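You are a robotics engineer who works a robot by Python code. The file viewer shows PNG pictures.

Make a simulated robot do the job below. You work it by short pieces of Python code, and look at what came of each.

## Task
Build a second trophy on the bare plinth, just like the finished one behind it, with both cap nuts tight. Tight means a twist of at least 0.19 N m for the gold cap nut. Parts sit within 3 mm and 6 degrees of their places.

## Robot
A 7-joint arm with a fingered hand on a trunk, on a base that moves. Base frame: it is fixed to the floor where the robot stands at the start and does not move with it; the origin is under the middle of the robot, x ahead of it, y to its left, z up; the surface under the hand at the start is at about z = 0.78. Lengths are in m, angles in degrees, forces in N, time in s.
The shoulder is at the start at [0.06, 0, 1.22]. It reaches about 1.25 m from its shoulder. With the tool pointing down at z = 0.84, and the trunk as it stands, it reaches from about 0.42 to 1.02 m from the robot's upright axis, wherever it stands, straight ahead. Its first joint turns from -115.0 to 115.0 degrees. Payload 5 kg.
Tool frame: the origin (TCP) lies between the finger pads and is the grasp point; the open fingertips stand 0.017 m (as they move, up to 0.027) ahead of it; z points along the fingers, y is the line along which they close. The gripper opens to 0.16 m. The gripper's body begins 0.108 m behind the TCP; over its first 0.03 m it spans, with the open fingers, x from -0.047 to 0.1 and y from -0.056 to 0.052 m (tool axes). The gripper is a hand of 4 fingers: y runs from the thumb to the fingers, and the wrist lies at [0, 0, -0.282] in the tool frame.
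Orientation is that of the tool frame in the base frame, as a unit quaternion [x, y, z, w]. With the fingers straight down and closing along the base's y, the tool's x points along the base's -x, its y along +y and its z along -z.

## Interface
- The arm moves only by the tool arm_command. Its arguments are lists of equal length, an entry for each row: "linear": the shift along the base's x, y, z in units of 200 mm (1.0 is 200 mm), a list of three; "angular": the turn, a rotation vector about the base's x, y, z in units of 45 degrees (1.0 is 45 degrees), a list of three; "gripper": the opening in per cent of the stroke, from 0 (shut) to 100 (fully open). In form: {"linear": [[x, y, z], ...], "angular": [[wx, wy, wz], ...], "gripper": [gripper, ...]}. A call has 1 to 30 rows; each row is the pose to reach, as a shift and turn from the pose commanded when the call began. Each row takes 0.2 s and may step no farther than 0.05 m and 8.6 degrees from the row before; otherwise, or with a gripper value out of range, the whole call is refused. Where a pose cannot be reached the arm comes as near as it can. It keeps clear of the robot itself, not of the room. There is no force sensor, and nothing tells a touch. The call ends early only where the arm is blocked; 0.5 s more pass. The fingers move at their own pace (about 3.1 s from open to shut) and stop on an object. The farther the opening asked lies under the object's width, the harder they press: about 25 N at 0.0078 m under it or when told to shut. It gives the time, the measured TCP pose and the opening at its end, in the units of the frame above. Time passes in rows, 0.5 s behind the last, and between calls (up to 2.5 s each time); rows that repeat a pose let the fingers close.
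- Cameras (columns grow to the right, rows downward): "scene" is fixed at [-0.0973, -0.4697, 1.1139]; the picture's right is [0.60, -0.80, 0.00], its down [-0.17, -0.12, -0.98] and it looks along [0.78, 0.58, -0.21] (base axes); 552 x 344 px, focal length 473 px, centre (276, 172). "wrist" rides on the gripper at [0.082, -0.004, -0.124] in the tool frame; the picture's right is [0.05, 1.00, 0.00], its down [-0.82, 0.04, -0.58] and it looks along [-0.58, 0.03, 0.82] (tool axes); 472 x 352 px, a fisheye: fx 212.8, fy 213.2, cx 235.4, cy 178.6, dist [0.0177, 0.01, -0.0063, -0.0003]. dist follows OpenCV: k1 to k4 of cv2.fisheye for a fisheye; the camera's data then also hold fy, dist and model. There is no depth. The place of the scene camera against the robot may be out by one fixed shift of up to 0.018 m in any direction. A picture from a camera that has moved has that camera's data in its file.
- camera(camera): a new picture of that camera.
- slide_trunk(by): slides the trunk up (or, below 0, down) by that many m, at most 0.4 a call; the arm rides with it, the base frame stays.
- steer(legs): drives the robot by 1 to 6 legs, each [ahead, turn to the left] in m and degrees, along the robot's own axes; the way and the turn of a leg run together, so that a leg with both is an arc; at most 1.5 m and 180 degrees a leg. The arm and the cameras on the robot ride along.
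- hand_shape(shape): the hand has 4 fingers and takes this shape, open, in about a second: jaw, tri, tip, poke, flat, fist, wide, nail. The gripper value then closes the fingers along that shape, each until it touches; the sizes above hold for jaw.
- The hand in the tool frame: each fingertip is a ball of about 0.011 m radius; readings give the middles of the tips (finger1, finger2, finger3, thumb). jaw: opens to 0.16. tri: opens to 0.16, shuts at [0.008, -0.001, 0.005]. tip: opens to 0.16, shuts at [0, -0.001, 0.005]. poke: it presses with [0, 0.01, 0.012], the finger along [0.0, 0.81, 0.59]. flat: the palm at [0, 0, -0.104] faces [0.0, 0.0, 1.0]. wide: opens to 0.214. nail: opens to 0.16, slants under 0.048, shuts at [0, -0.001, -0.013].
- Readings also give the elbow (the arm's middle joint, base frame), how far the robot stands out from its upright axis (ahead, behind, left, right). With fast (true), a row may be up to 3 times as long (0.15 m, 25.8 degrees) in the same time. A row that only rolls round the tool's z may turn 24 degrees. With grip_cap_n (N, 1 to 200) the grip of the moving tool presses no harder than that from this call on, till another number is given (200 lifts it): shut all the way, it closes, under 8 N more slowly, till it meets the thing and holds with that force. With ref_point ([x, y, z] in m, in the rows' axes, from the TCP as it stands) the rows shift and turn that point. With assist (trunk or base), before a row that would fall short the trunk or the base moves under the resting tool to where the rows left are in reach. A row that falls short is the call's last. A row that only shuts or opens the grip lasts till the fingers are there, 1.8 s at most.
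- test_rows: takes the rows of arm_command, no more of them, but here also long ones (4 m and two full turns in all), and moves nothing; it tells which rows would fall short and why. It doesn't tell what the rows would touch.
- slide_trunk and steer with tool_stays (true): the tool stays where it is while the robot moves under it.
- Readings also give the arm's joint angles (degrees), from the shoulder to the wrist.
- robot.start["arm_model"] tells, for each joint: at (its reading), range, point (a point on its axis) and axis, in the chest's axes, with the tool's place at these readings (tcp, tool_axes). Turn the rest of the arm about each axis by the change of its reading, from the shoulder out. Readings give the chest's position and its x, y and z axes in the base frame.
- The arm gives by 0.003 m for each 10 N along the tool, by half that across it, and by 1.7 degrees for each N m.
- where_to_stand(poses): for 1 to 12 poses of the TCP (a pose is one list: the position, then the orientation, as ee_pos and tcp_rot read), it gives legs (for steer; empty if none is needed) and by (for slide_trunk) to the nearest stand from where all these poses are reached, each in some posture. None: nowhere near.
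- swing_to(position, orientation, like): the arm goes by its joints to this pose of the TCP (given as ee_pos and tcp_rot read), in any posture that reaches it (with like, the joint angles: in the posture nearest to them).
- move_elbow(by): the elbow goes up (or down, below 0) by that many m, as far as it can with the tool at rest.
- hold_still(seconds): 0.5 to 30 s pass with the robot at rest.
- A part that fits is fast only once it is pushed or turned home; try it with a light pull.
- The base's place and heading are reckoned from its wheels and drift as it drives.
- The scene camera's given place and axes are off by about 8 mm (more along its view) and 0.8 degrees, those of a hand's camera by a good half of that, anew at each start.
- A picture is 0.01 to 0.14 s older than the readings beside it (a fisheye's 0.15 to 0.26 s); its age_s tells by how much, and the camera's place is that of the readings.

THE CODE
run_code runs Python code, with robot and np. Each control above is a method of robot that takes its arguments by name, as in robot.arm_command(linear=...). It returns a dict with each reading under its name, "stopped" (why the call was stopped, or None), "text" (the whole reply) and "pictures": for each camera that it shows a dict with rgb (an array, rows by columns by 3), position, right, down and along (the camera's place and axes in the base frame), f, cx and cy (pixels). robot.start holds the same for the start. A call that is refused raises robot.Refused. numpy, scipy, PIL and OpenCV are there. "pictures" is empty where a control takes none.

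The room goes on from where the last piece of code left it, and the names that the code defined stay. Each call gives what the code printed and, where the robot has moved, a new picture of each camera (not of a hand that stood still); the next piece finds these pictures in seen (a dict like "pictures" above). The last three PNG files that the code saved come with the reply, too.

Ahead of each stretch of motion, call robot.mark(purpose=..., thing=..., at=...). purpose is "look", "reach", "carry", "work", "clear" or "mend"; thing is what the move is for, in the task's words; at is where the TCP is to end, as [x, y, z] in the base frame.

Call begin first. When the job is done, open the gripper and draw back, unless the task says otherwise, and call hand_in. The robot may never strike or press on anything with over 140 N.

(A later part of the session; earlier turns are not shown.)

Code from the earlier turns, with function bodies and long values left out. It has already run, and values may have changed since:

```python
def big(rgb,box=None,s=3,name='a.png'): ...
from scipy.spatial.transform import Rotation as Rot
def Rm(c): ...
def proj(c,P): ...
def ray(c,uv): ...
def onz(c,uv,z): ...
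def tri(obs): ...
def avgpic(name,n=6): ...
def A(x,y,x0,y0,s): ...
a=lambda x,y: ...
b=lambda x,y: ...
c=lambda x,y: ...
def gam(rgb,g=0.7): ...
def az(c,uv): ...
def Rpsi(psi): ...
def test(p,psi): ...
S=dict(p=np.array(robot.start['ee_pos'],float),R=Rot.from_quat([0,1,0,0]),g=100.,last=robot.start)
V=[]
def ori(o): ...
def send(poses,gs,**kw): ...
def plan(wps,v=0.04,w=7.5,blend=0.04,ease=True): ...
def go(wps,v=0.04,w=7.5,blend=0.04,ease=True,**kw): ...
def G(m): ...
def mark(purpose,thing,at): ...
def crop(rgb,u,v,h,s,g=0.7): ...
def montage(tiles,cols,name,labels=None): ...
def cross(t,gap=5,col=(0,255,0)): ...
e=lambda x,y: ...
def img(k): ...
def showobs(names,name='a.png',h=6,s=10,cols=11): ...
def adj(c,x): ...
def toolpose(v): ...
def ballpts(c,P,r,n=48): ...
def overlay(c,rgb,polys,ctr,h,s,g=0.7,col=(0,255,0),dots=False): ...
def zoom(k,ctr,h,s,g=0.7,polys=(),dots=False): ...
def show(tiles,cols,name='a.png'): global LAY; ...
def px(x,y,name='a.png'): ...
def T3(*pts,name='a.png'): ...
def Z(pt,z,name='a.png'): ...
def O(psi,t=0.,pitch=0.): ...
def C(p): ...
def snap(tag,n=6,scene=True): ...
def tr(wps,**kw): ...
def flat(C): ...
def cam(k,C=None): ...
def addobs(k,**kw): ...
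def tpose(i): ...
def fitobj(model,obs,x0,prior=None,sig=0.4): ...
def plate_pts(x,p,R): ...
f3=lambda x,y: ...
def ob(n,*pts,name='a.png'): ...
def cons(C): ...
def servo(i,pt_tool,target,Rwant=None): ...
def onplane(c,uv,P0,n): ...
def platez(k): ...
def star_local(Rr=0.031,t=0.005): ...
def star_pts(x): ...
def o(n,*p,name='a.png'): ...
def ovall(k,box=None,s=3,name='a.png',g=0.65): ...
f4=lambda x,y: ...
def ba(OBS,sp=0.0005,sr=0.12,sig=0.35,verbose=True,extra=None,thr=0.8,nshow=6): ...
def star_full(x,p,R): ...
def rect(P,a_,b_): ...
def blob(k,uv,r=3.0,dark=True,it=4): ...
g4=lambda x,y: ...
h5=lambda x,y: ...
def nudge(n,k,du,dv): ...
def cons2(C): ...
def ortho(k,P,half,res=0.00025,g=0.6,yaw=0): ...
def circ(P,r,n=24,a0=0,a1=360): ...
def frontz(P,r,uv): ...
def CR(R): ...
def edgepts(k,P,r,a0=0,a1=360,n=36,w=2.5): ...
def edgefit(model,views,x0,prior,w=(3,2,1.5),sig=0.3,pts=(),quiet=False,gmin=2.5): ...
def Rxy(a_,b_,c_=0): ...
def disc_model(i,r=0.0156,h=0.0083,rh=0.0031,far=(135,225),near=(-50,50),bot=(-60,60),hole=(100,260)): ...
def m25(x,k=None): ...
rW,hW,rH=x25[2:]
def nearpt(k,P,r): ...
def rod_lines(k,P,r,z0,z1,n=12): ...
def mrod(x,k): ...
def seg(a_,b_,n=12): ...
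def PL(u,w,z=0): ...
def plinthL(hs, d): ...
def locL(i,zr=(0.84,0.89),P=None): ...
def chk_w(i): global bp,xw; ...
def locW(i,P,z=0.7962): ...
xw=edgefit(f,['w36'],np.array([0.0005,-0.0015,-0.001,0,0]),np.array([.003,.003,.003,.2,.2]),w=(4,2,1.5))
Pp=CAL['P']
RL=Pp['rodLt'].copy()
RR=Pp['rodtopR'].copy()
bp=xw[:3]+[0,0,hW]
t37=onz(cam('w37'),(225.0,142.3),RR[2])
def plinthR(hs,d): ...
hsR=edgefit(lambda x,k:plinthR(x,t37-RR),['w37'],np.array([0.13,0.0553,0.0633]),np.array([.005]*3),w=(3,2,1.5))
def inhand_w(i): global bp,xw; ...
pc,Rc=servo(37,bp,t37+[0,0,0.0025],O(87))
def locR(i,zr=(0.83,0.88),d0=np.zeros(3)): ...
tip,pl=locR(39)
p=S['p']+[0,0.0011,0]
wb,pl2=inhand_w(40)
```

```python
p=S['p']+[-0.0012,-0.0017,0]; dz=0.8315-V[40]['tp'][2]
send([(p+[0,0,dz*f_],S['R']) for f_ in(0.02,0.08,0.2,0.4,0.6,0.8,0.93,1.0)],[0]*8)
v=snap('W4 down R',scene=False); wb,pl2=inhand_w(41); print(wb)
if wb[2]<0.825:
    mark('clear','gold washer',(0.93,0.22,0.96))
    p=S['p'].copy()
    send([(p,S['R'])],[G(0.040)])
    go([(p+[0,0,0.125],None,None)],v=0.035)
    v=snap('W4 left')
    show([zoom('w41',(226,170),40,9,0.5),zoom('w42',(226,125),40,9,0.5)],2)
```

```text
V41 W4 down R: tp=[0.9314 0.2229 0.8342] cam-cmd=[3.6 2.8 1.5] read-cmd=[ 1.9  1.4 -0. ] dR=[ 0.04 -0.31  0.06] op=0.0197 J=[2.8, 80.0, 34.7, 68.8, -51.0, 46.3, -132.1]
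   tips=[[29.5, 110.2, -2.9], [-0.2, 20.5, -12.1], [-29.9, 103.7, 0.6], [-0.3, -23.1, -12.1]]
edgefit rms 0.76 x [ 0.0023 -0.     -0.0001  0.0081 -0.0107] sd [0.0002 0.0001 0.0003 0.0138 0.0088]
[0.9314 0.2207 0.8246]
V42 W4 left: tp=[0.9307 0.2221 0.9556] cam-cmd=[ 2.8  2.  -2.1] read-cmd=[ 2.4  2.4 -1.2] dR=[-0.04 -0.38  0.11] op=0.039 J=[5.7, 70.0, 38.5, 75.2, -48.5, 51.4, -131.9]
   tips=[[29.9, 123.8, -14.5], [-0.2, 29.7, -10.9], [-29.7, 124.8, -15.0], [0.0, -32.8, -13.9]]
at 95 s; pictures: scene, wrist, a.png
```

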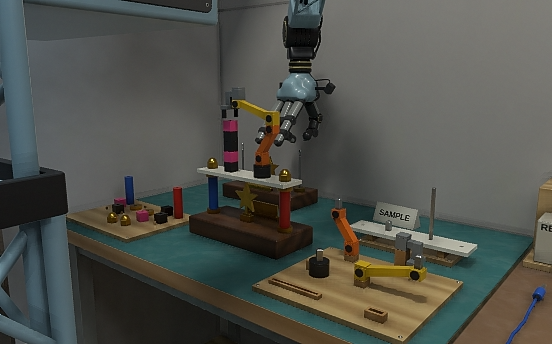

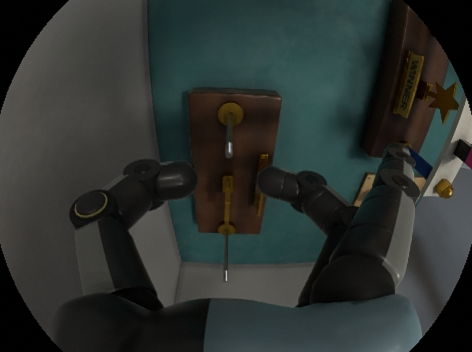

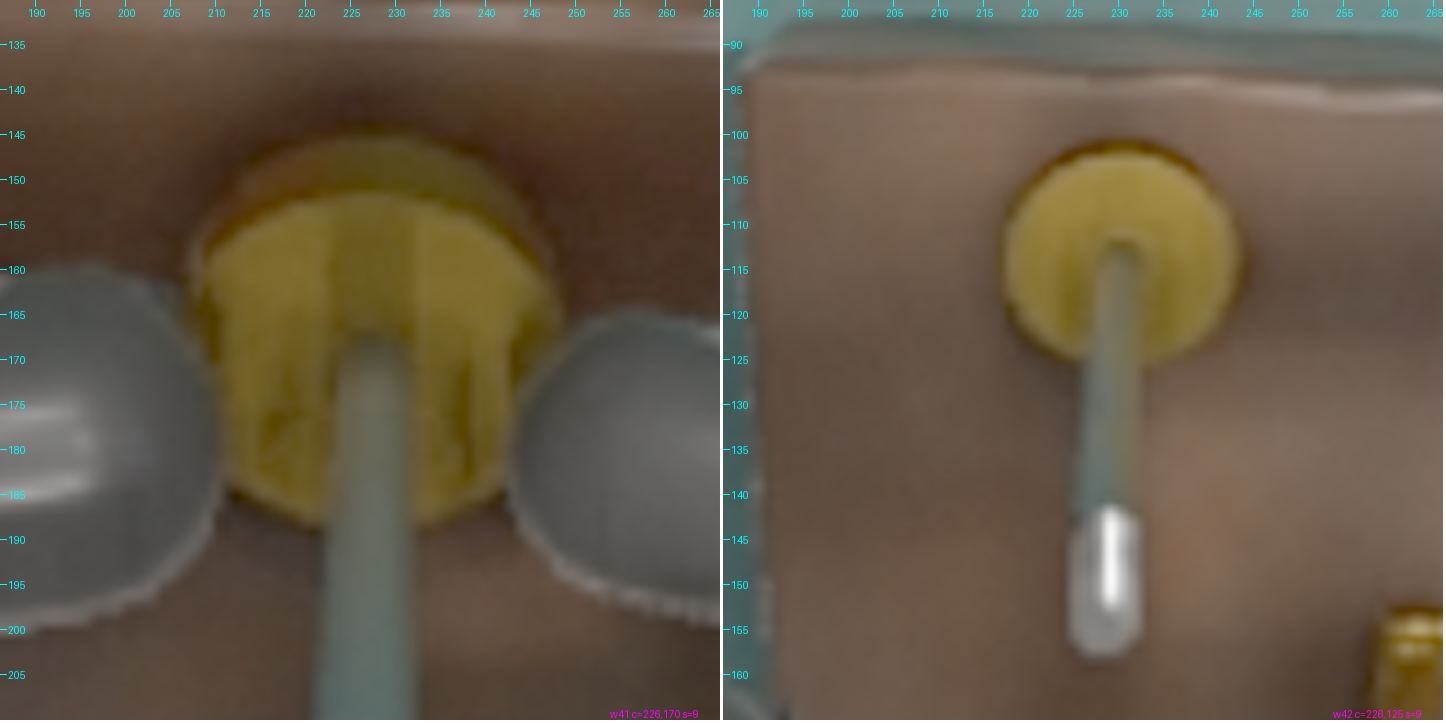

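```python
addobs('w42',rodtopR=(228.3,154.7)); addobs('w40',rodtopR=(227.6,172.3))
S['off']=np.array([0.003,0.0005,-0.0015]); Roff=Rot.from_rotvec(np.radians([-0.1,-0.2,0.3]))
W=Pp['red']; Rw=O(50); tcp=np.r_[W[:2],0.845]-Rw.apply([0,-0.0015,0])
wps=[((0.90,0.27,0.99),None,None),((0.76,0.42,0.985),CR(O(65)),None),(C(tcp+[0,0.003,0.10]),CR(Rw),None),(C(tcp+[0,0,0.04]),None,None),(C(tcp),None,None)]
t=tr(wps);print(t)
rC,hC=0.0108,0.074
def locC(i,P):
    k='w%d'%i; u=cam(k)['position']-np.array(P); a0=np.degrees(np.arctan2(u[1],u[0])); z=P[2]
    def m(x,k=k):
        Q=np.r_[x[:2],z]; return [circ(Q,x[2],14,a0+90,a0+270),circ(Q,rH,12,0,330),circ(Q-[0,0,hC],x[2],8,a0-60,a0+60)]+rod_lines(k,Q,x[2],z-0.065,z-0.02,8)
    x=edgefit(m,[k],np.r_[P[:2],rC],np.array([.004,.004,.0005]),w=(5,3,1.5)); return np.r_[x[:2],z],m(x)
if t.startswith('every'):
    mark('reach','red column',tcp)
    go(wps,blend=0.05)
    v=snap('at red')
    Wm,pl=locC(43,W); p,R=tpose(43); print(Wm,R.inv().apply(Wm-p))
    show([zoom('w43',(226,165),50,7,0.55,polys=pl,dots=True),zoom('s43',v['tp'],35,10,0.55)],2)
```

```text
every row is in reach
V43 at red: tp=[0.6361 0.3782 0.8447] cam-cmd=[ 4.   1.3 -1.8] read-cmd=[3.6 1.  0.2] dR=[-0.29 -0.18  0.3 ] op=0.039 J=[-24.6, 63.2, 16.9, 105.1, -50.5, 19.9, -58.6]
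   tips=[[29.9, 123.8, -14.5], [-0.2, 29.7, -10.9], [-29.7, 124.8, -15.0], [0.0, -32.8, -13.9]]
edgefit rms 0.87 x [0.6365 0.3774 0.011 ] sd [0.0001 0.0001 0.    ]
[0.6365 0.3774 0.8613] [ 0.0004 -0.0008 -0.0166]
at 98 s; pictures: scene, wrist, a.png
```

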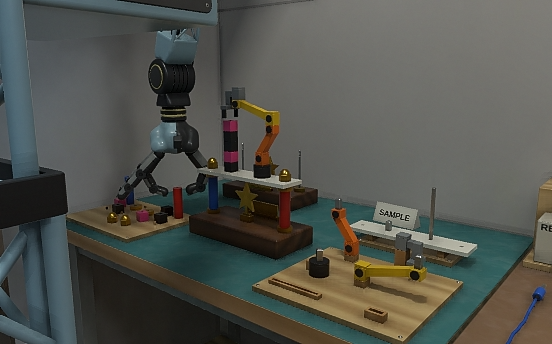

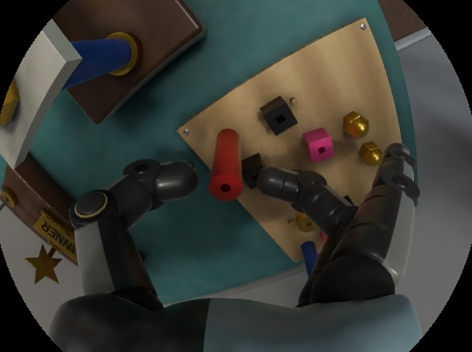

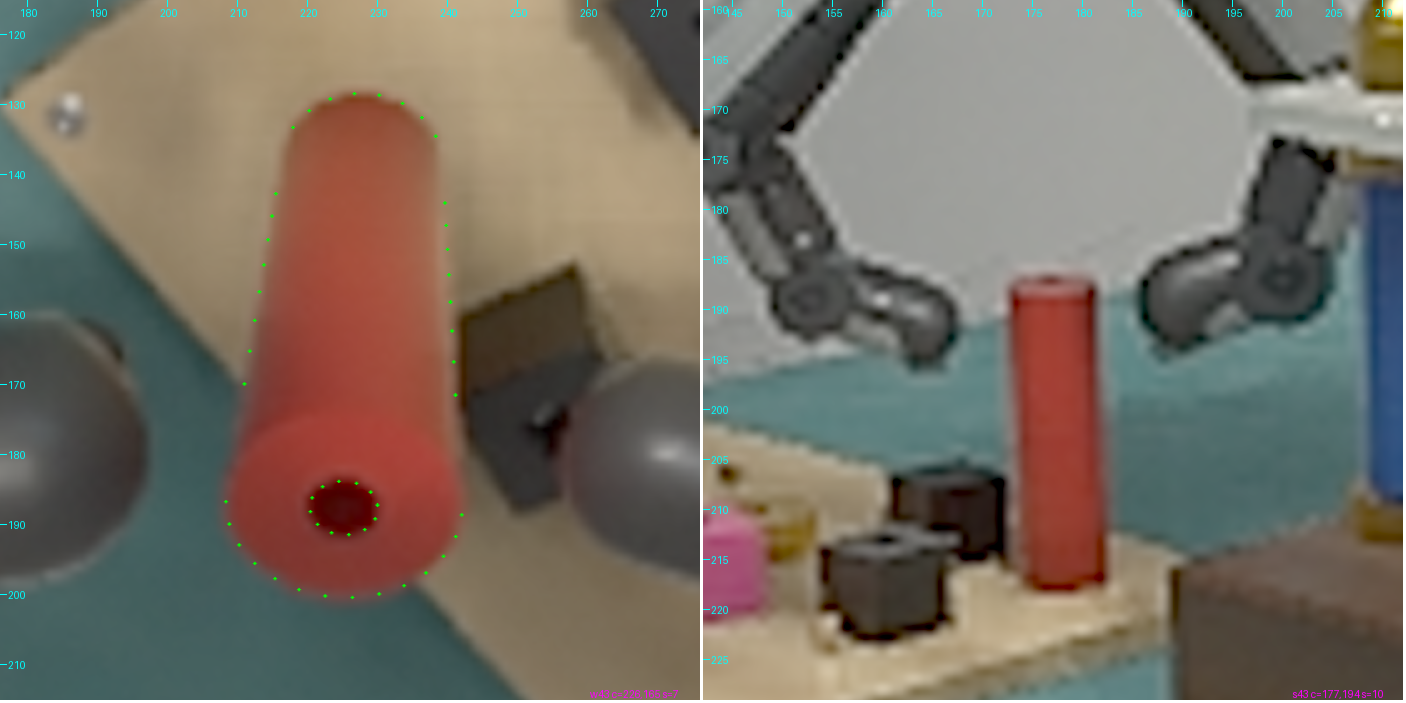

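```python
rC=0.011
p1=S['p']+R.apply([0.0002,0.0003,0])+[0,0,-0.007]
send([(p1,S['R']),(p1,S['R']),(p1,S['R'])],[G(0.036),G(0.028),0],grip_cap_n=8)
print(S['last']['opening'],S['last']['fingertips'])
mark('carry','red column',(0.941,0.431,0.88))
p=S['p'].copy()
send([(p+[0,0,z],S['R']) for z in(0.004,0.012,0.025,0.045,0.065)],[0]*5)
v=snap('red lifted')
def col_model(i,far=True):
    p,R=tpose(i)
    def f(x,k):
        Ro=R*Rxy(x[3],x[4]); top=p+R.apply(x[:3]); ax=Ro.apply([0,0,1]); u=cam(k)['position']-top; u-=ax*(u@ax); u/=np.linalg.norm(u); s_=np.cross(ax,u)
        cr=lambda r,h,a0,a1,n:top+h*ax+r*(np.outer(np.cos(np.radians(np.linspace(a0,a1,n))),u)+np.outer(np.sin(np.radians(np.linspace(a0,a1,n))),s_))
        L=[seg(top+0.04*ax+sg*rC*s_,top+0.068*ax+sg*rC*s_,8) for sg in(1,-1)]+[cr(rC,hC,-60,60,10)]
        if k[0]=='w': L+=[cr(rC,0,115,245,12),cr(rH,0,0,330,12)]
        return L
    return f
f=col_model(44); xc=edgefit(f,['w44'],np.array([0.0003,-0.0012,-0.0235,0,0]),np.array([.003,.003,.002,.15,.15]),w=(5,3,2,1.5)); print(np.degrees(xc[3:]))
show([zoom('w44',(226,165),50,7,0.55,polys=f(xc,'w44'),dots=True),zoom('s44',v['tp']-[0,0,.02],25,14,0.55,polys=f(xc,'s44'),dots=True)],2)
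```

```text
0.0172 [[0.0302, 0.1112, -0.0045], [0.0009, 0.0173, -0.0124], [-0.0296, 0.1075, -0.001], [-0.0005, -0.0233, -0.0138]]
V44 red lifted: tp=[0.6368 0.376  0.903 ] cam-cmd=[ 5.  -0.9 -1.5] read-cmd=[ 4.   0.1 -0.1] dR=[-0.3  -0.26  0.22] op=0.0167 J=[-21.2, 57.7, 21.3, 108.1, -49.6, 24.0, -59.8]
   tips=[[29.6, 97.1, 3.6], [0.9, 17.3, -12.4], [-30.6, 102.2, 2.6], [-0.2, -21.7, -14.2]]
edgefit rms 0.79 x [ 0.001  -0.0012 -0.0243  0.0099 -0.006 ] sd [0.0005 0.0001 0.0005 0.002  0.0045]
[ 0.5689 -0.3464]
at 102 s; pictures: scene, wrist, a.png
```

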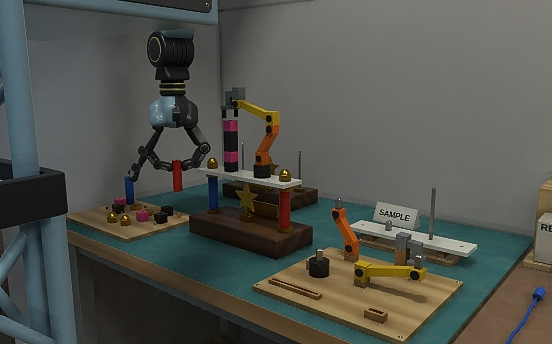

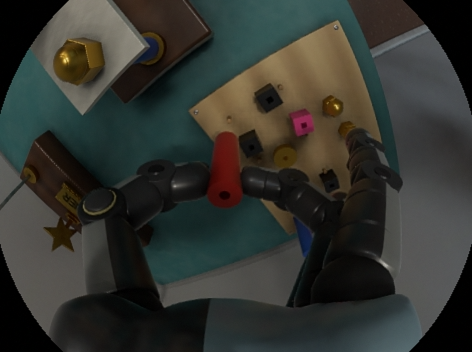

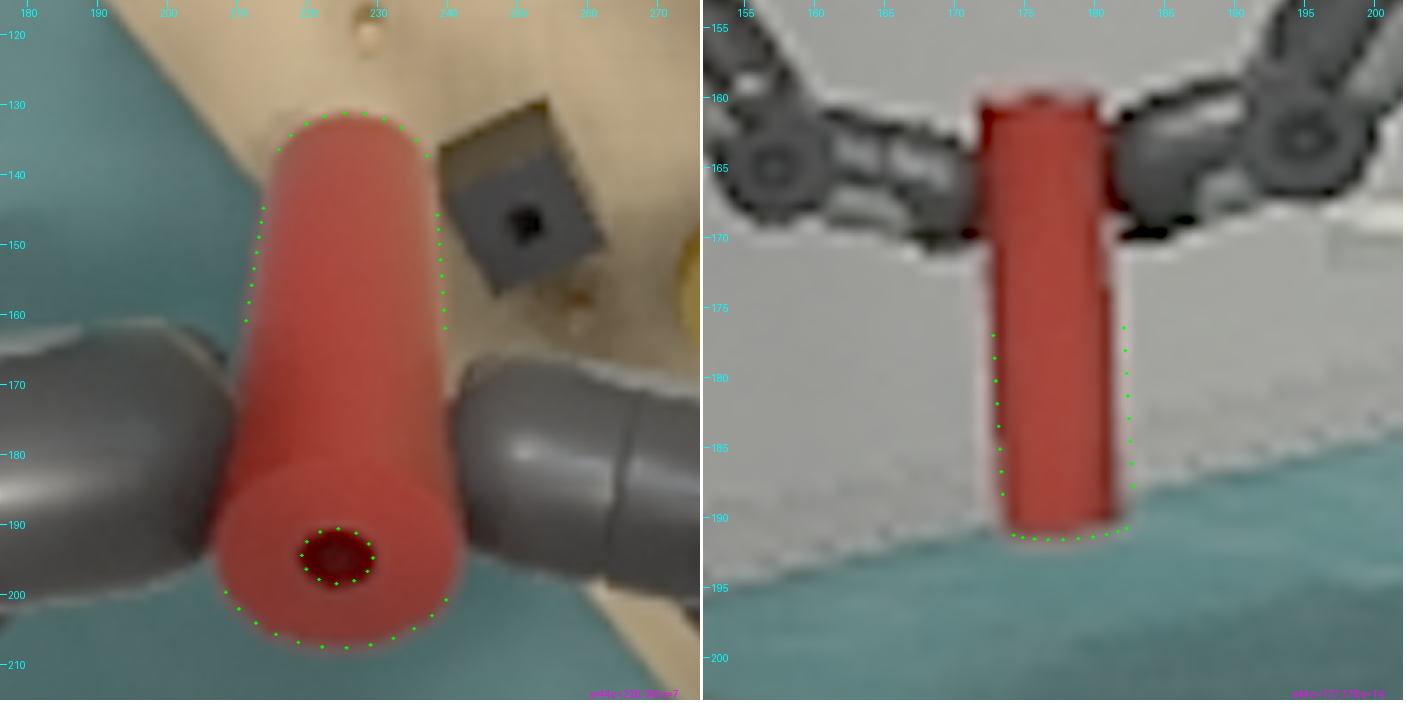

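```python
t33=onz(cam('w33'),(223.4,155.3),RL[2]); print(t33,RL)
def plinthL(hs,d): return [seg(PL(-.055,hs[0]),PL(-.022,hs[0]))+d,seg(PL(.022,hs[0]),PL(.05,hs[0]))+d,seg(PL(hs[1],.03),PL(hs[1],.12))+d,seg(PL(-hs[2],.06),PL(-hs[2],.12))+d]
hsL=edgefit(lambda x,k:plinthL(x,t33-RL),['w33'],np.array([0.129,0.055,0.063]),np.array([.005]*3),w=(3,2,1.5))
def locL(i):
    k='w%d'%i
    m=lambda x,k:plinthL(hsL,x)
    d=edgefit(m,[k],np.zeros(3),np.array([.002,.002,.0001]),quiet=True); return RL+d,m(d,k)
print([locL(i)[0] for i in(29,30,31,33)])
def inhand_c(i):
    global xc,bp
    f=col_model(i); x0=xc.copy()
    xc=edgefit(f,['w%d'%i],x0,np.array([.003,.003,.0005,.1,.1])); bp=xc[:3]+Rxy(*xc[3:]).apply([0,0,hC]); p,R=tpose(i); return p+R.apply(bp),f(xc,'w%d'%i)
inhand_c(44)
S['off']=np.array([0.0033,0.0022,-0.001]); Roff=Rot.from_rotvec(np.radians([-0.05,-0.4,0.1]))
Rw=O(87)*Rxy(*xc[3:]).inv(); tcp=t33+[0,0,0.006]-Rw.apply(bp)
wps=[((0.66,0.40,0.98),None,None),((0.80,0.43,1.025),CR(O(75)),None),(C(tcp+[0,0,0.04]),CR(Rw),None),(C(tcp),None,None)]
t=tr(wps,v=0.035);print(t)
if t.startswith('every'):
    go(wps,v=0.035,blend=0.04)
    v=snap('red over rod L')
    tip,pl=locL(45); wb,pl2=inhand_c(45); print(tip,'bottom - tip',(wb-tip)*1000)
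    show([zoom('w45',(226,140),70,5,0.5,polys=pl+pl2+[seg(tip,tip-[0,0,.1],6)],dots=True),zoom('s45',RL,14,25,0.55)],2)
```

```text
[0.9412 0.4314 0.9296] [0.9408 0.4307 0.9296]
edgefit rms 0.80 x [0.1281 0.0544 0.0642] sd [0.0001 0.0001 0.0001]
[array([0.941 , 0.4318, 0.9296]), array([0.9408, 0.4314, 0.9295]), array([0.9412, 0.4316, 0.9295]), array([0.9412, 0.4314, 0.9296])]
edgefit rms 0.79 x [ 0.0011 -0.0012 -0.0243  0.0097 -0.0064] sd [0.0004 0.0001 0.0004 0.002  0.0035]
every row is in reach
V45 red over rod L: tp=[0.9411 0.4298 0.985 ] cam-cmd=[ 4.7 -0.4 -1.2] read-cmd=[ 4.7  0.6 -1.2] dR=[-0.26 -0.42  0.05] op=0.0167 J=[-13.2, 77.0, 40.1, 51.4, -44.3, 64.5, -129.6]
   tips=[[29.6, 97.1, 3.6], [0.9, 17.3, -12.4], [-30.6, 102.2, 2.6], [-0.2, -21.7, -14.2]]
edgefit rms 0.95 x [ 0.0002 -0.0011 -0.0235  0.0173 -0.007 ] sd [0.0004 0.0001 0.0004 0.0021 0.0036]
[0.9407 0.4302 0.9296] bottom - tip [ 2.3331 -0.6701  5.0027]
at 105 s; pictures: scene, wrist, a.png
```

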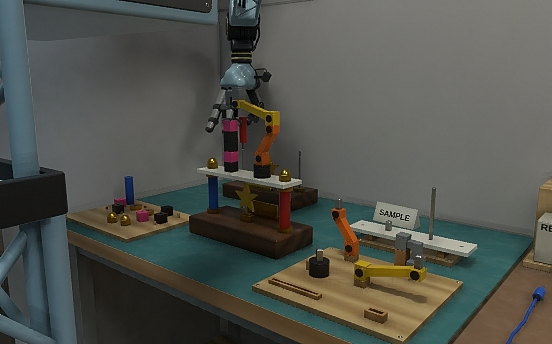

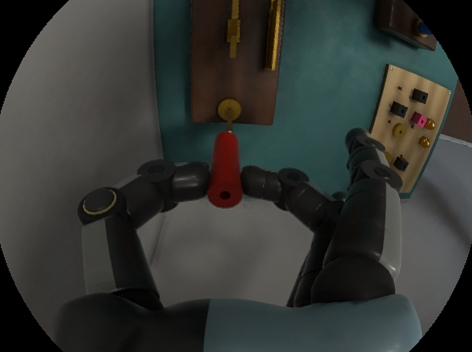

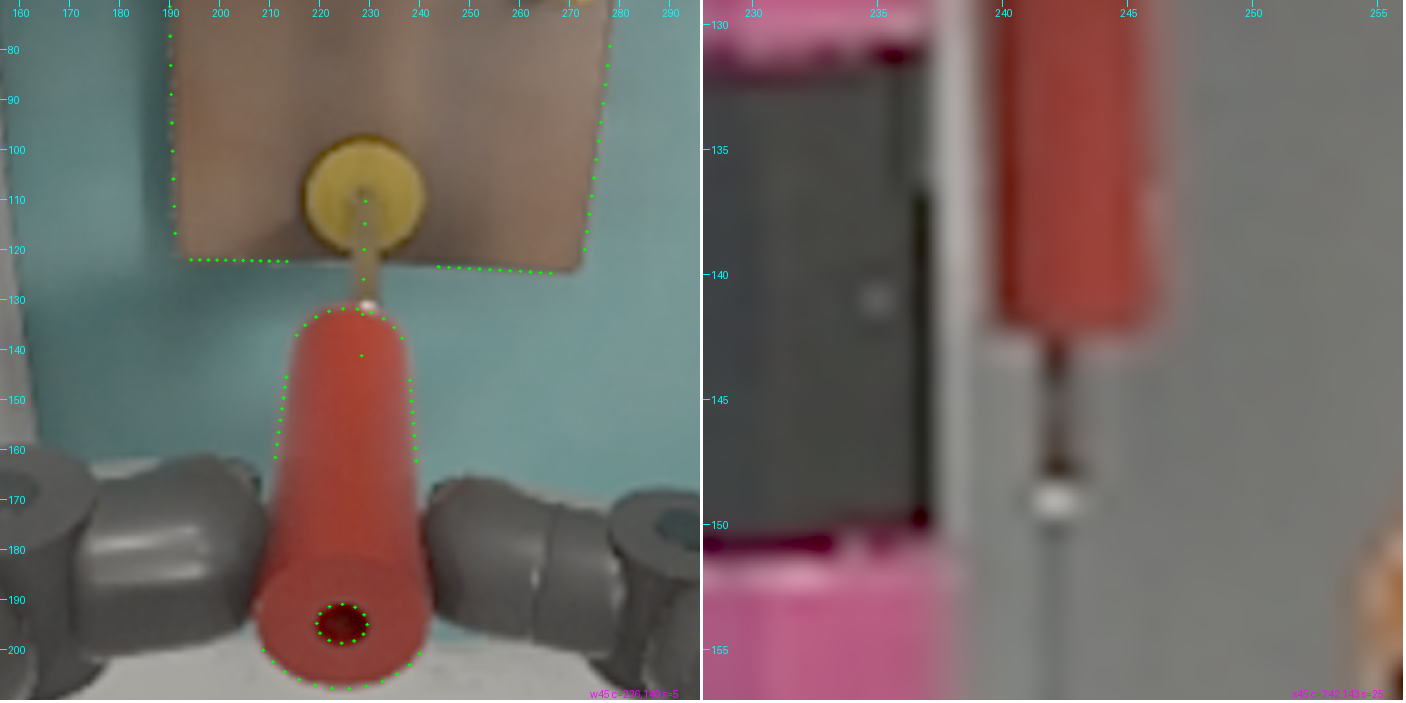

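```python
p=S['p']+[-0.0023,0.0009,0]
send([(p+[0,0,z],S['R']) for z in(0,-0.001,-0.004,-0.008,-0.013,-0.018)],[0]*6)
v=snap('red on rod L')
tip,pl=locL(46); wb,pl2=inhand_c(46); print(tip,'bottom - tip',(wb-tip)*1000)
show([zoom('w46',(226,150),60,6,0.5,polys=pl+pl2+[seg(tip,tip-[0,0,.1],6)],dots=True),zoom('s46',RL,18,20,0.55)],2)
```

```text
V46 red on rod L: tp=[0.938  0.433  0.9669] cam-cmd=[ 3.8  1.9 -1.4] read-cmd=[ 3.8  1.4 -2.2] dR=[-0.22 -0.41  0.12] op=0.0168 J=[-13.0, 78.8, 41.2, 51.3, -46.4, 63.8, -128.7]
   tips=[[29.6, 97.1, 3.6], [0.9, 17.3, -12.4], [-30.6, 102.2, 2.6], [-0.6, -22.2, -15.0]]
edgefit rms 0.86 x [-0.0018 -0.0007 -0.0233  0.0295  0.0566] sd [0.0004 0.0001 0.0004 0.0022 0.0039]
[0.9401 0.4306 0.9295] bottom - tip [  0.1515  -0.557  -13.1759]
at 107 s; pictures: scene, wrist, a.png
```

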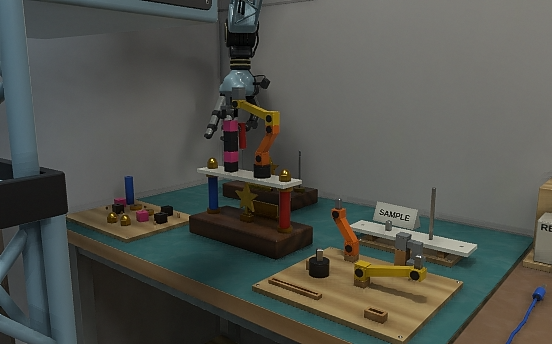

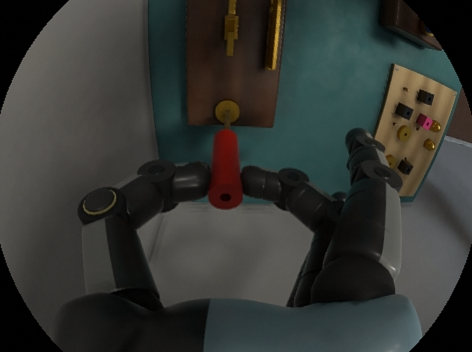

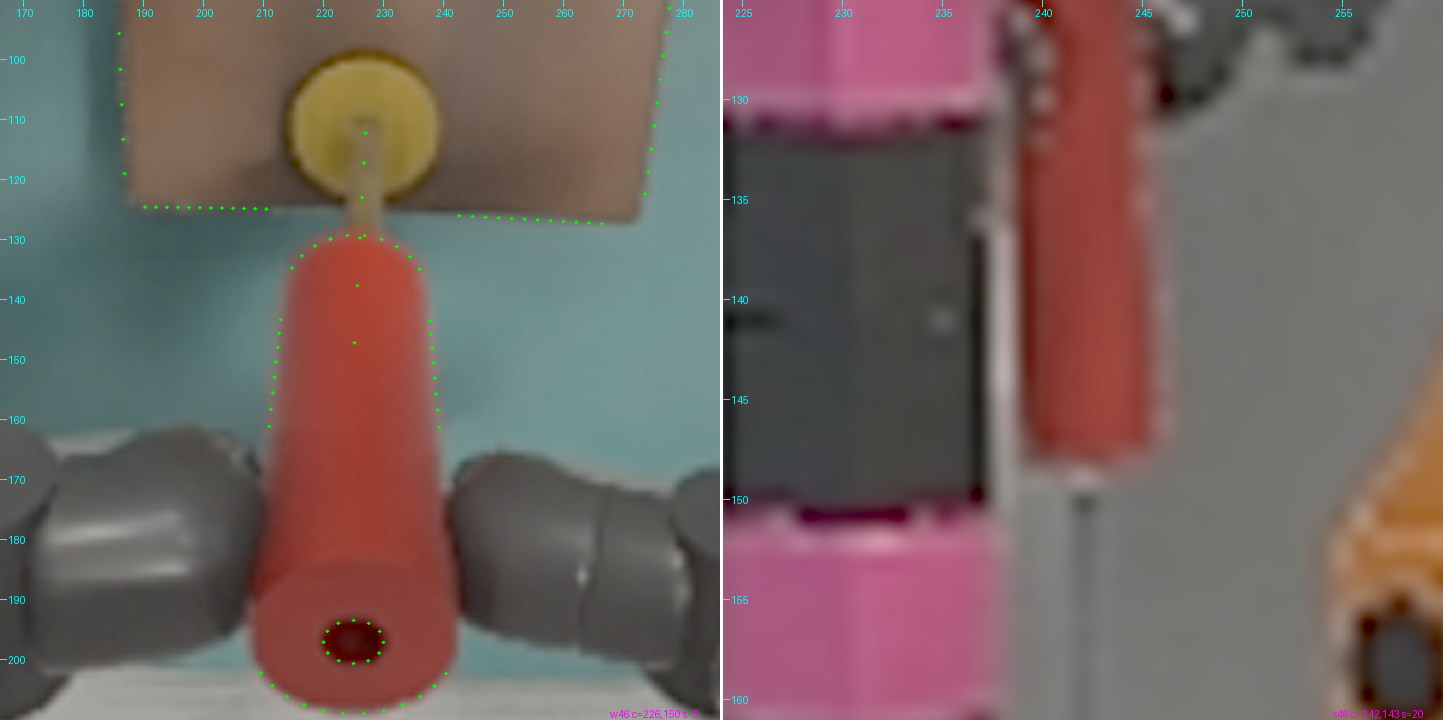

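```python
p,R=tpose(46); pin=p+R.apply(xc[:3]+Rxy(*xc[3:]).apply([0,0,0.018])); d=tip-pin; d[2]=0; print(d)
p=S['p']+d*0.9; dz=0.8285-wb[2]
send([(p+[0,0,dz*f_],S['R']) for f_ in(0.02,0.1,0.25,0.45,0.65,0.83,0.94,1.0)],[0]*8)
v=snap('red down',scene=False); wb,pl2=inhand_c(47); print(wb)
if wb[2]<0.834:
    mark('clear','red column',(0.94,0.43,0.97))
    p=S['p'].copy()
    send([(p,S['R'])],[G(0.040)])
    go([(p+[0,0,0.085],None,None)],v=0.035)
    v=snap('red left')
    show([zoom('w47',(226,170),50,7,0.5),zoom('w48',(226,125),50,7,0.5)],2)
else: show([zoom('w47',(226,170),50,7,0.5)],1)
```

```text
[ 0.0008 -0.0032  0.    ]
V47 red down: tp=[0.939  0.4304 0.8791] cam-cmd=[ 4.1  2.2 -1.3] read-cmd=[ 2.7  2.4 -0.4] dR=[-0.29 -0.4   0.15] op=0.0168 J=[-14.8, 85.8, 39.2, 46.1, -46.9, 60.4, -130.3]
   tips=[[29.6, 97.1, 3.6], [0.0, 16.4, -13.1], [-30.6, 102.2, 2.6], [-0.6, -22.2, -15.0]]
edgefit rms 1.05 x [-0.0034 -0.0018 -0.0229  0.0006  0.111 ] sd [0.0004 0.0002 0.0004 0.0035 0.0048]
[0.94   0.4251 0.8285]
V48 red left: tp=[0.9402 0.4291 0.9641] cam-cmd=[ 5.3  0.9 -1.3] read-cmd=[ 4.8  0.3 -0.8] dR=[-0.15 -0.56  0.16] op=0.0395 J=[-13.2, 78.5, 39.8, 51.4, -45.0, 63.1, -129.4]
   tips=[[30.1, 125.2, -15.3], [0.3, 30.3, -11.5], [-30.3, 120.2, -10.4], [0.1, -33.2, -14.0]]
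at 112 s; pictures: scene, wrist, a.png
```

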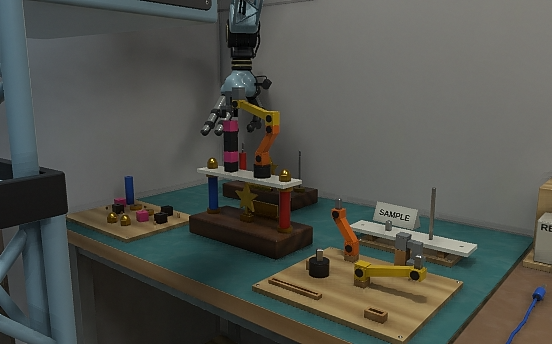

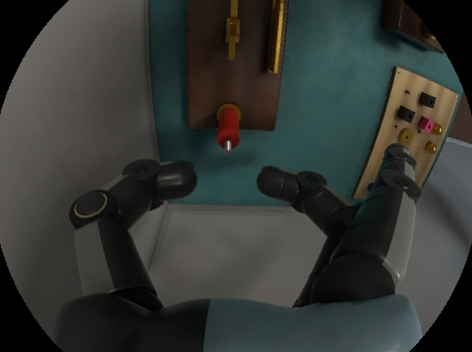

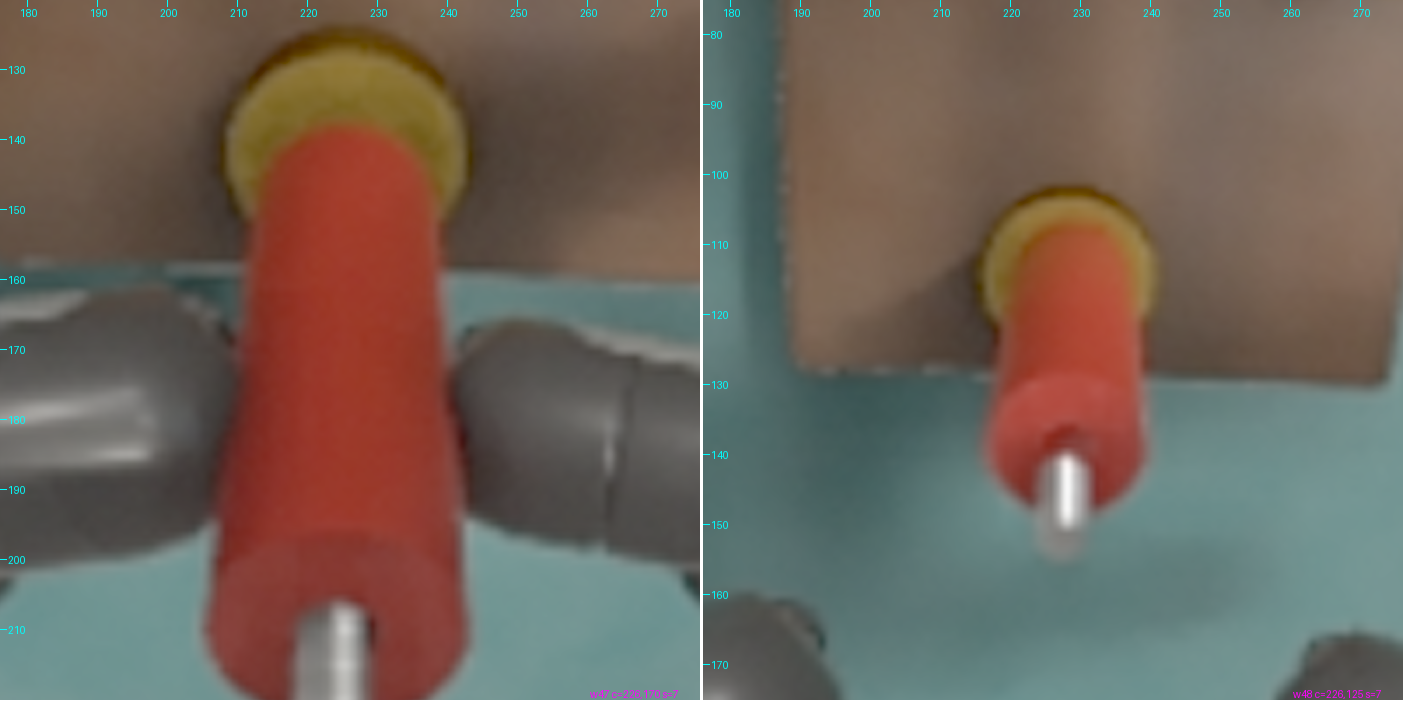

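```python
def topz(i,P,z0,r,hid=True):
    k='w%d'%i; u=cam(k)['position']-np.array(P); a0=np.degrees(np.arctan2(u[1],u[0]))
    m=lambda x,k:[circ([P[0],P[1],x[0]],r,8,a0+80,a0+150),circ([P[0],P[1],x[0]],r,8,a0+210,a0+280),circ([P[0],P[1],x[0]],r,10,a0-60,a0+60)]
    return edgefit(m,[k],np.array([z0]),np.array([.01]),w=(3,1.5),quiet=True)[0]
print('red top',topz(48,locL(48)[0],0.9015,rC))
S['off']=np.array([0.003,0.0005,-0.0015]); Roff=Rot.from_rotvec(np.radians([-0.1,-0.2,0.25]))
W=Pp['blue']+[0,0.0008,0]; Rw=O(87); tcp=np.r_[W[:2],0.838]-Rw.apply([0,-0.0015,0])
wps=[((0.80,0.50,0.985),None,None),(C(tcp+[0.003,-0.003,0.10]),CR(Rw),None),(C(tcp+[0,0,0.04]),None,None),(C(tcp),None,None)]
t=tr(wps);print(t)
if t.startswith('every'):
    mark('reach','blue column',tcp)
    go(wps,blend=0.05)
    v=snap('at blue')
    Wm,pl=locC(49,W); p,R=tpose(49); print(Wm,R.inv().apply(Wm-p))
    show([zoom('w49',(226,165),50,7,0.55,polys=pl,dots=True),zoom('s49',v['tp'],35,10,0.55)],2)
```

```text
red top 0.9014681838644798
every row is in reach
V49 at blue: tp=[0.6457 0.5822 0.8397] cam-cmd=[4.6 2.  0.2] read-cmd=[ 2.9  1.5 -1.1] dR=[ 0.01 -0.19  0.06] op=0.0395 J=[-29.6, 75.9, 32.9, 79.0, -53.2, 41.1, -92.9]
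   tips=[[30.1, 125.2, -15.3], [0.3, 30.3, -11.5], [-29.5, 123.5, -14.9], [0.1, -33.2, -14.0]]
edgefit rms 0.71 x [0.6469 0.581  0.011 ] sd [0.     0.0001 0.    ]
[0.6469 0.581  0.8613] [ 0.0011 -0.0012 -0.0216]
at 115 s; pictures: scene, wrist, a.png
```

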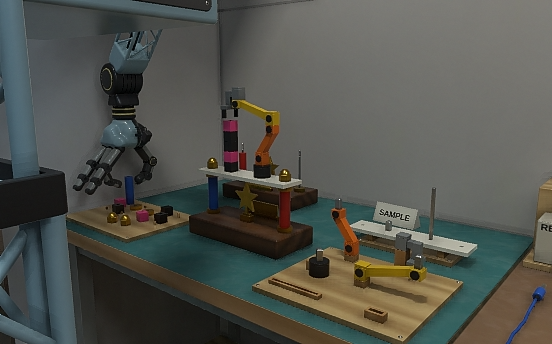

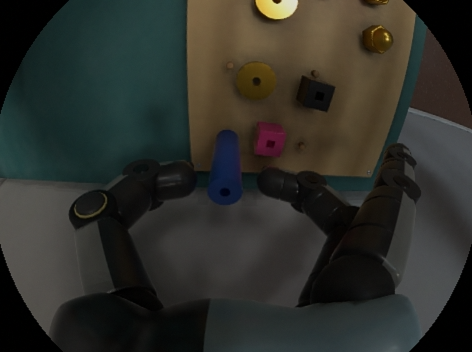

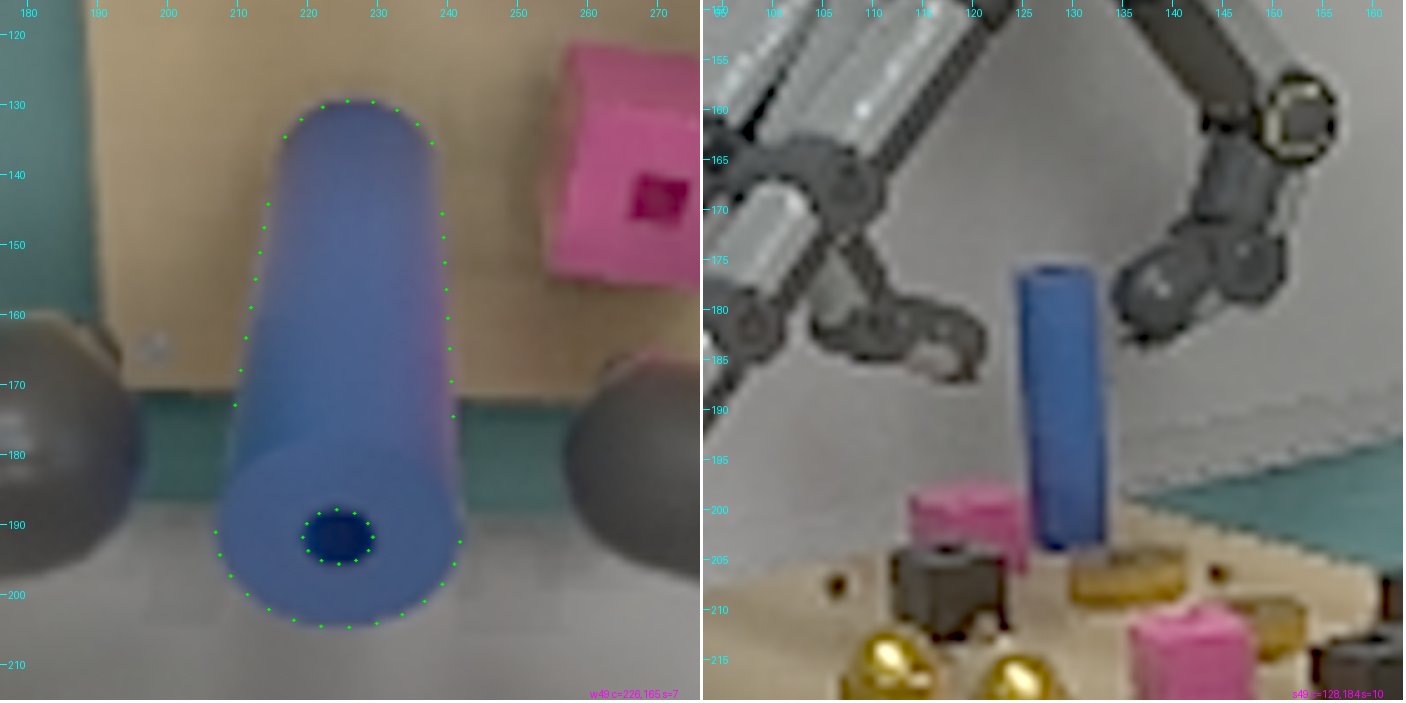

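```python
p1=S['p']+R.apply([0.0005,0,0])+[0,0,-0.001]
send([(p1,S['R']),(p1,S['R']),(p1,S['R'])],[G(0.036),G(0.028),0],grip_cap_n=8)
print(S['last']['opening'],S['last']['fingertips'])
t42=onz(cam('w42'),(228.3,154.7),RR[2]); print(t42,[locR(i)[0] for i in(37,38,39,40)])
def plinthR(hs,d):
    return [seg(PL(-.05,-hs[0],-.04),PL(.05,-hs[0],-.04))+d,seg(PL(hs[1],-.12),PL(hs[1],-.06))+d,seg(PL(-hs[2],-.12),PL(-hs[2],-.06))+d]
def locR(i):
    k='w%d'%i
    m=lambda x,k:plinthR(hsR,x)
    d=edgefit(m,[k],np.zeros(3),np.array([.002,.002,.0001]),quiet=True); return RR+d,m(d,k)
print([locR(i)[0] for i in(37,38,39,40,42)])
if S['last']['opening']>0.012:
    mark('carry','blue column',(0.931,0.221,0.88))
    S['off']=np.array([0.0025,0.0016,-0.001]); Roff=Rot.from_rotvec(np.radians([0,-0.33,0.1]))
    bp=np.array([0.0005,-0.0016,0.051]); Rw=O(87); tcp=np.array([0.9314,0.2208,RR[2]+0.008])-Rw.apply(bp)
    p=S['p'].copy()
    ps,gs=[(p+[0,0,z],S['R']) for z in(0.004,0.012)],[0,0]
    send(ps,gs)
    go([(p+[0,-0.003,0.09],None,None),((0.78,0.47,1.03),None,None),(C(tcp+[-0.005,0.02,0.045]),CR(Rw),None),(C(tcp+[0,0,0.02]),None,None),(C(tcp),None,None)],v=0.035,blend=0.04)
    v=snap('blue over rod R')
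    xc=edgefit(col_model(50),['w50'],np.array([0.0003,-0.0012,-0.023,0,0]),np.array([.003,.003,.001,.15,.15]),w=(5,3,2,1.5))
    tip,pl=locR(50); wb,pl2=inhand_c(50); print(tip,'bottom - tip',(wb-tip)*1000)
    show([zoom('w50',(226,140),70,5,0.5,polys=pl+pl2+[seg(tip,tip-[0,0,.1],6)],dots=True),zoom('s50',RR,14,25,0.55)],2)
```

```text
0.0184 [[0.0297, 0.1196, -0.0107], [-0.0002, 0.0182, -0.0125], [-0.0296, 0.1168, -0.0078], [-0.0002, -0.0232, -0.0136]]
[0.9302 0.2211 0.9297] [array([0.9325, 0.2209, 0.9297]), array([0.9325, 0.2209, 0.9296]), array([0.9313, 0.2214, 0.9296]), array([0.9318, 0.2201, 0.9296])]
[array([0.9324, 0.2209, 0.9297]), array([0.9328, 0.2209, 0.9296]), array([0.9311, 0.2214, 0.9296]), array([0.9313, 0.2202, 0.9296]), array([0.9299, 0.2212, 0.9296])]
V50 blue over rod R: tp=[0.9319 0.2219 0.9877] cam-cmd=[ 4.6  2.1 -2. ] read-cmd=[ 4.6  1.8 -1.3] dR=[ 0.14 -0.29 -0.07] op=0.0175 J=[6.3, 67.7, 39.5, 76.0, -47.3, 53.1, -132.6]
   tips=[[29.8, 98.8, 3.0], [-0.2, 18.2, -12.5], [-30.2, 102.0, 1.8], [-0.2, -23.2, -13.6]]
edgefit rms 0.74 x [ 0.0011 -0.0012 -0.0255  0.0125  0.0031] sd [0.0005 0.0001 0.0005 0.0018 0.0042]
edgefit rms 0.65 x [ 0.0014 -0.0012 -0.0258  0.0123 -0.0002] sd [0.0004 0.0001 0.0004 0.0018 0.0034]
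[0.9301 0.2209 0.9296] bottom - tip [ 3.7928 -0.4645  9.9119]
at 123 s; pictures: scene, wrist, a.png
```

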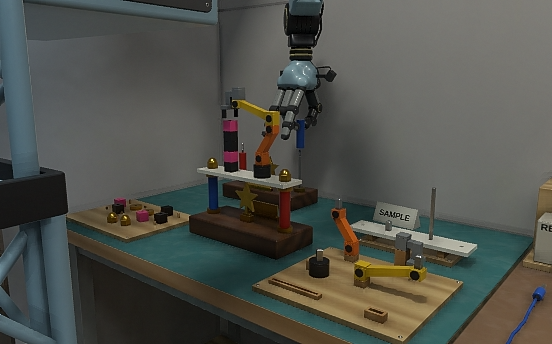

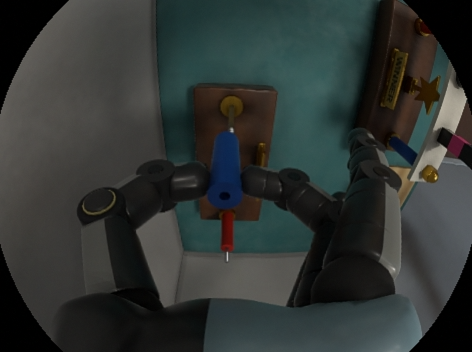

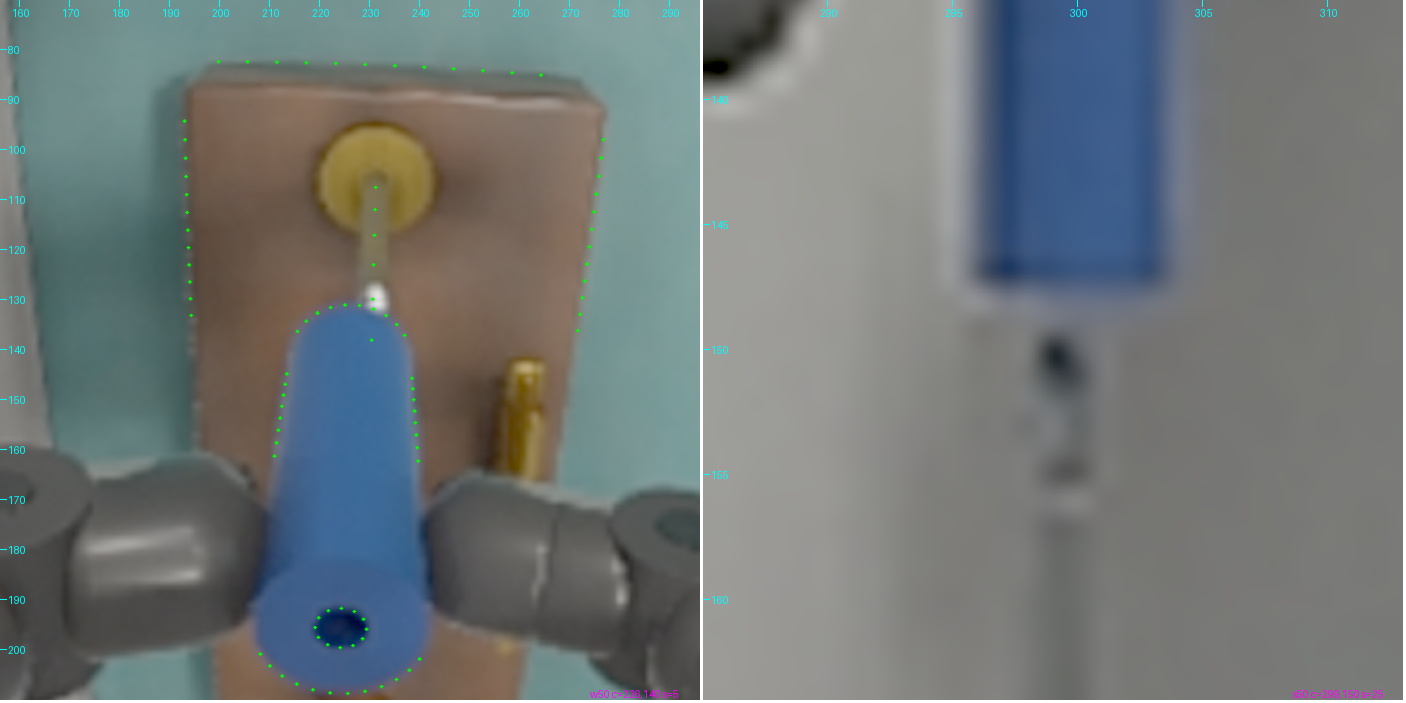

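```python
ZC=-0.0226
def inhand_c(i):
    global xc,bp
    f=col_model(i); x0=xc.copy(); x0[2]=ZC
    xc=edgefit(f,['w%d'%i],x0,np.array([.003,.003,.0001,.1,.1]),quiet=True); print('xc',xc); bp=xc[:3]+Rxy(*xc[3:]).apply([0,0,hC]); p,R=tpose(i); return p+R.apply(bp),f(xc,'w%d'%i)
wb,_=inhand_c(50); print((wb-tip)*1000)
p=S['p']+[-0.0028,-0.0014,-0.003]
send([(p,S['R'])],[0])
v=snap('blue at tip R')
tip,pl=locR(51); wb,pl2=inhand_c(51); print(tip,'bottom - tip',(wb-tip)*1000)
show([zoom('w51',(226,130),35,10,0.5,polys=pl+pl2+[seg(tip,tip-[0,0,.1],6)],dots=True),zoom('s51',RR,14,25,0.55)],2)
```

```text
xc [-0.0015 -0.0012 -0.0227  0.0132  0.0244]
[3.9114 0.6848 6.765 ]
V51 blue at tip R: tp=[0.9292 0.2198 0.9844] cam-cmd=[ 4.7  1.4 -2.3] read-cmd=[ 2.1  3.  -3.1] dR=[ 0.11 -0.38 -0.07] op=0.0175 J=[6.4, 67.6, 39.2, 76.7, -47.5, 52.4, -132.2]
   tips=[[29.8, 98.8, 3.0], [-0.2, 18.2, -12.5], [-30.2, 102.0, 1.8], [-0.2, -23.2, -13.6]]
xc [-0.0015 -0.0011 -0.0227  0.0142  0.0256]
[0.9297 0.2194 0.9296] bottom - tip [1.6998 0.0227 3.4118]
at 123 s; pictures: scene, wrist, a.png
```

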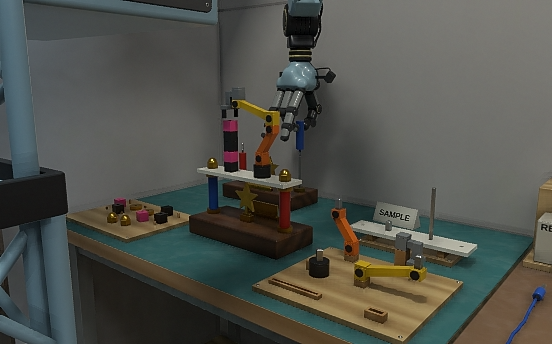

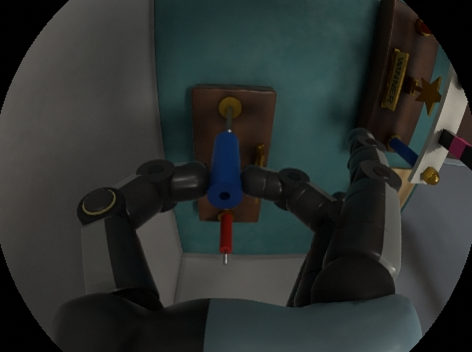

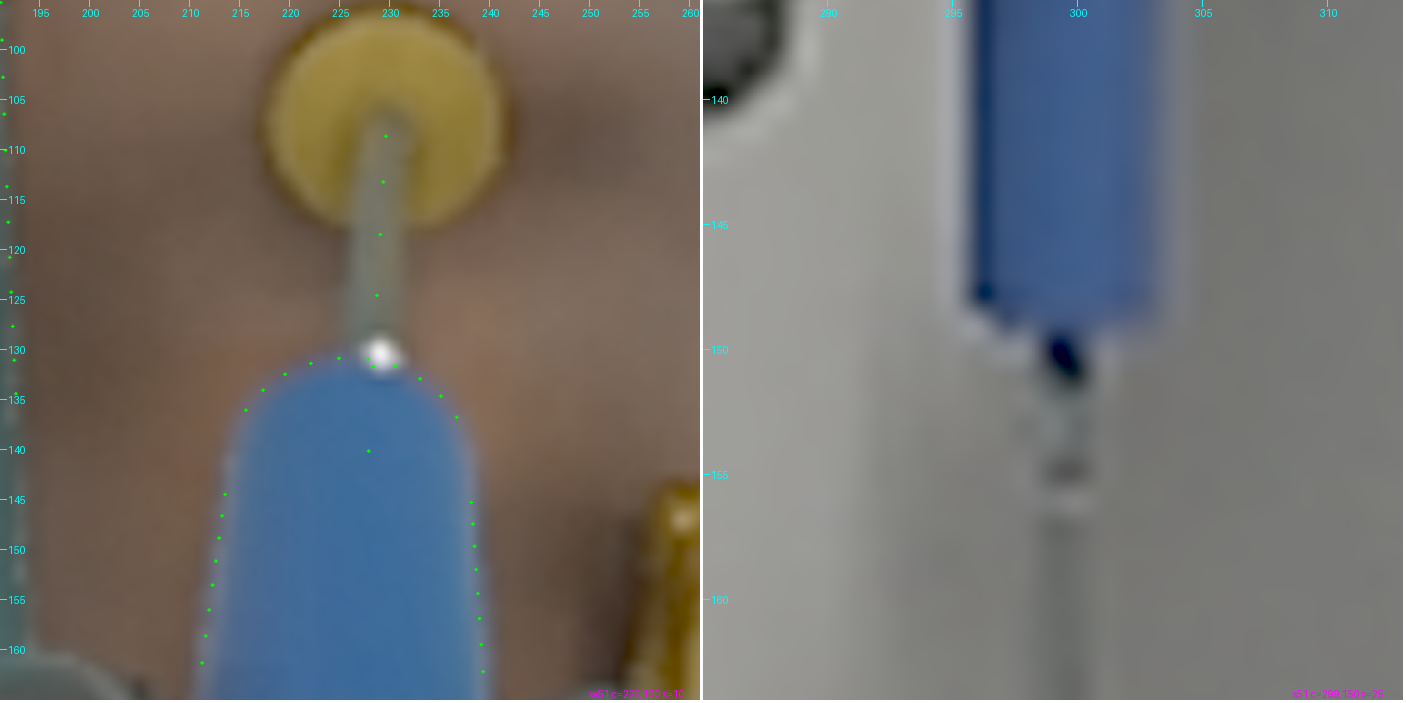

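```python
p=S['p']+[-0.0013,-0.0005,0]
send([(p+[0,0,z],S['R']) for z in(0,-0.002,-0.005,-0.009,-0.014,-0.02)],[0]*6)
v=snap('blue on rod R')
tip,pl=locR(52); wb,pl2=inhand_c(52); print(tip,'bottom - tip',(wb-tip)*1000)
show([zoom('w52',(226,160),55,6.4,0.5,polys=pl+pl2+[seg(tip,tip-[0,0,.1],6)],dots=True)[:700,:700],zoom('s52',RR,25,14,0.55)],2)
```

```text
V52 blue on rod R: tp=[0.9305 0.2184 0.9653] cam-cmd=[ 7.2  0.5 -1.4] read-cmd=[ 4.3  1.6 -0.4] dR=[ 0.11 -0.38 -0.17] op=0.0162 J=[6.1, 68.8, 38.5, 76.4, -48.0, 51.4, -132.1]
   tips=[[29.8, 98.8, 3.0], [-0.1, 18.5, -10.7], [-30.0, 104.7, 1.2], [-0.2, -23.2, -13.6]]
xc [-0.0007 -0.0015 -0.0226  0.0279  0.0443]
[0.9336 0.2211 0.9297] bottom - tip [  0.3261  -5.416  -15.692 ]
at 125 s; pictures: scene, wrist, a.png
```

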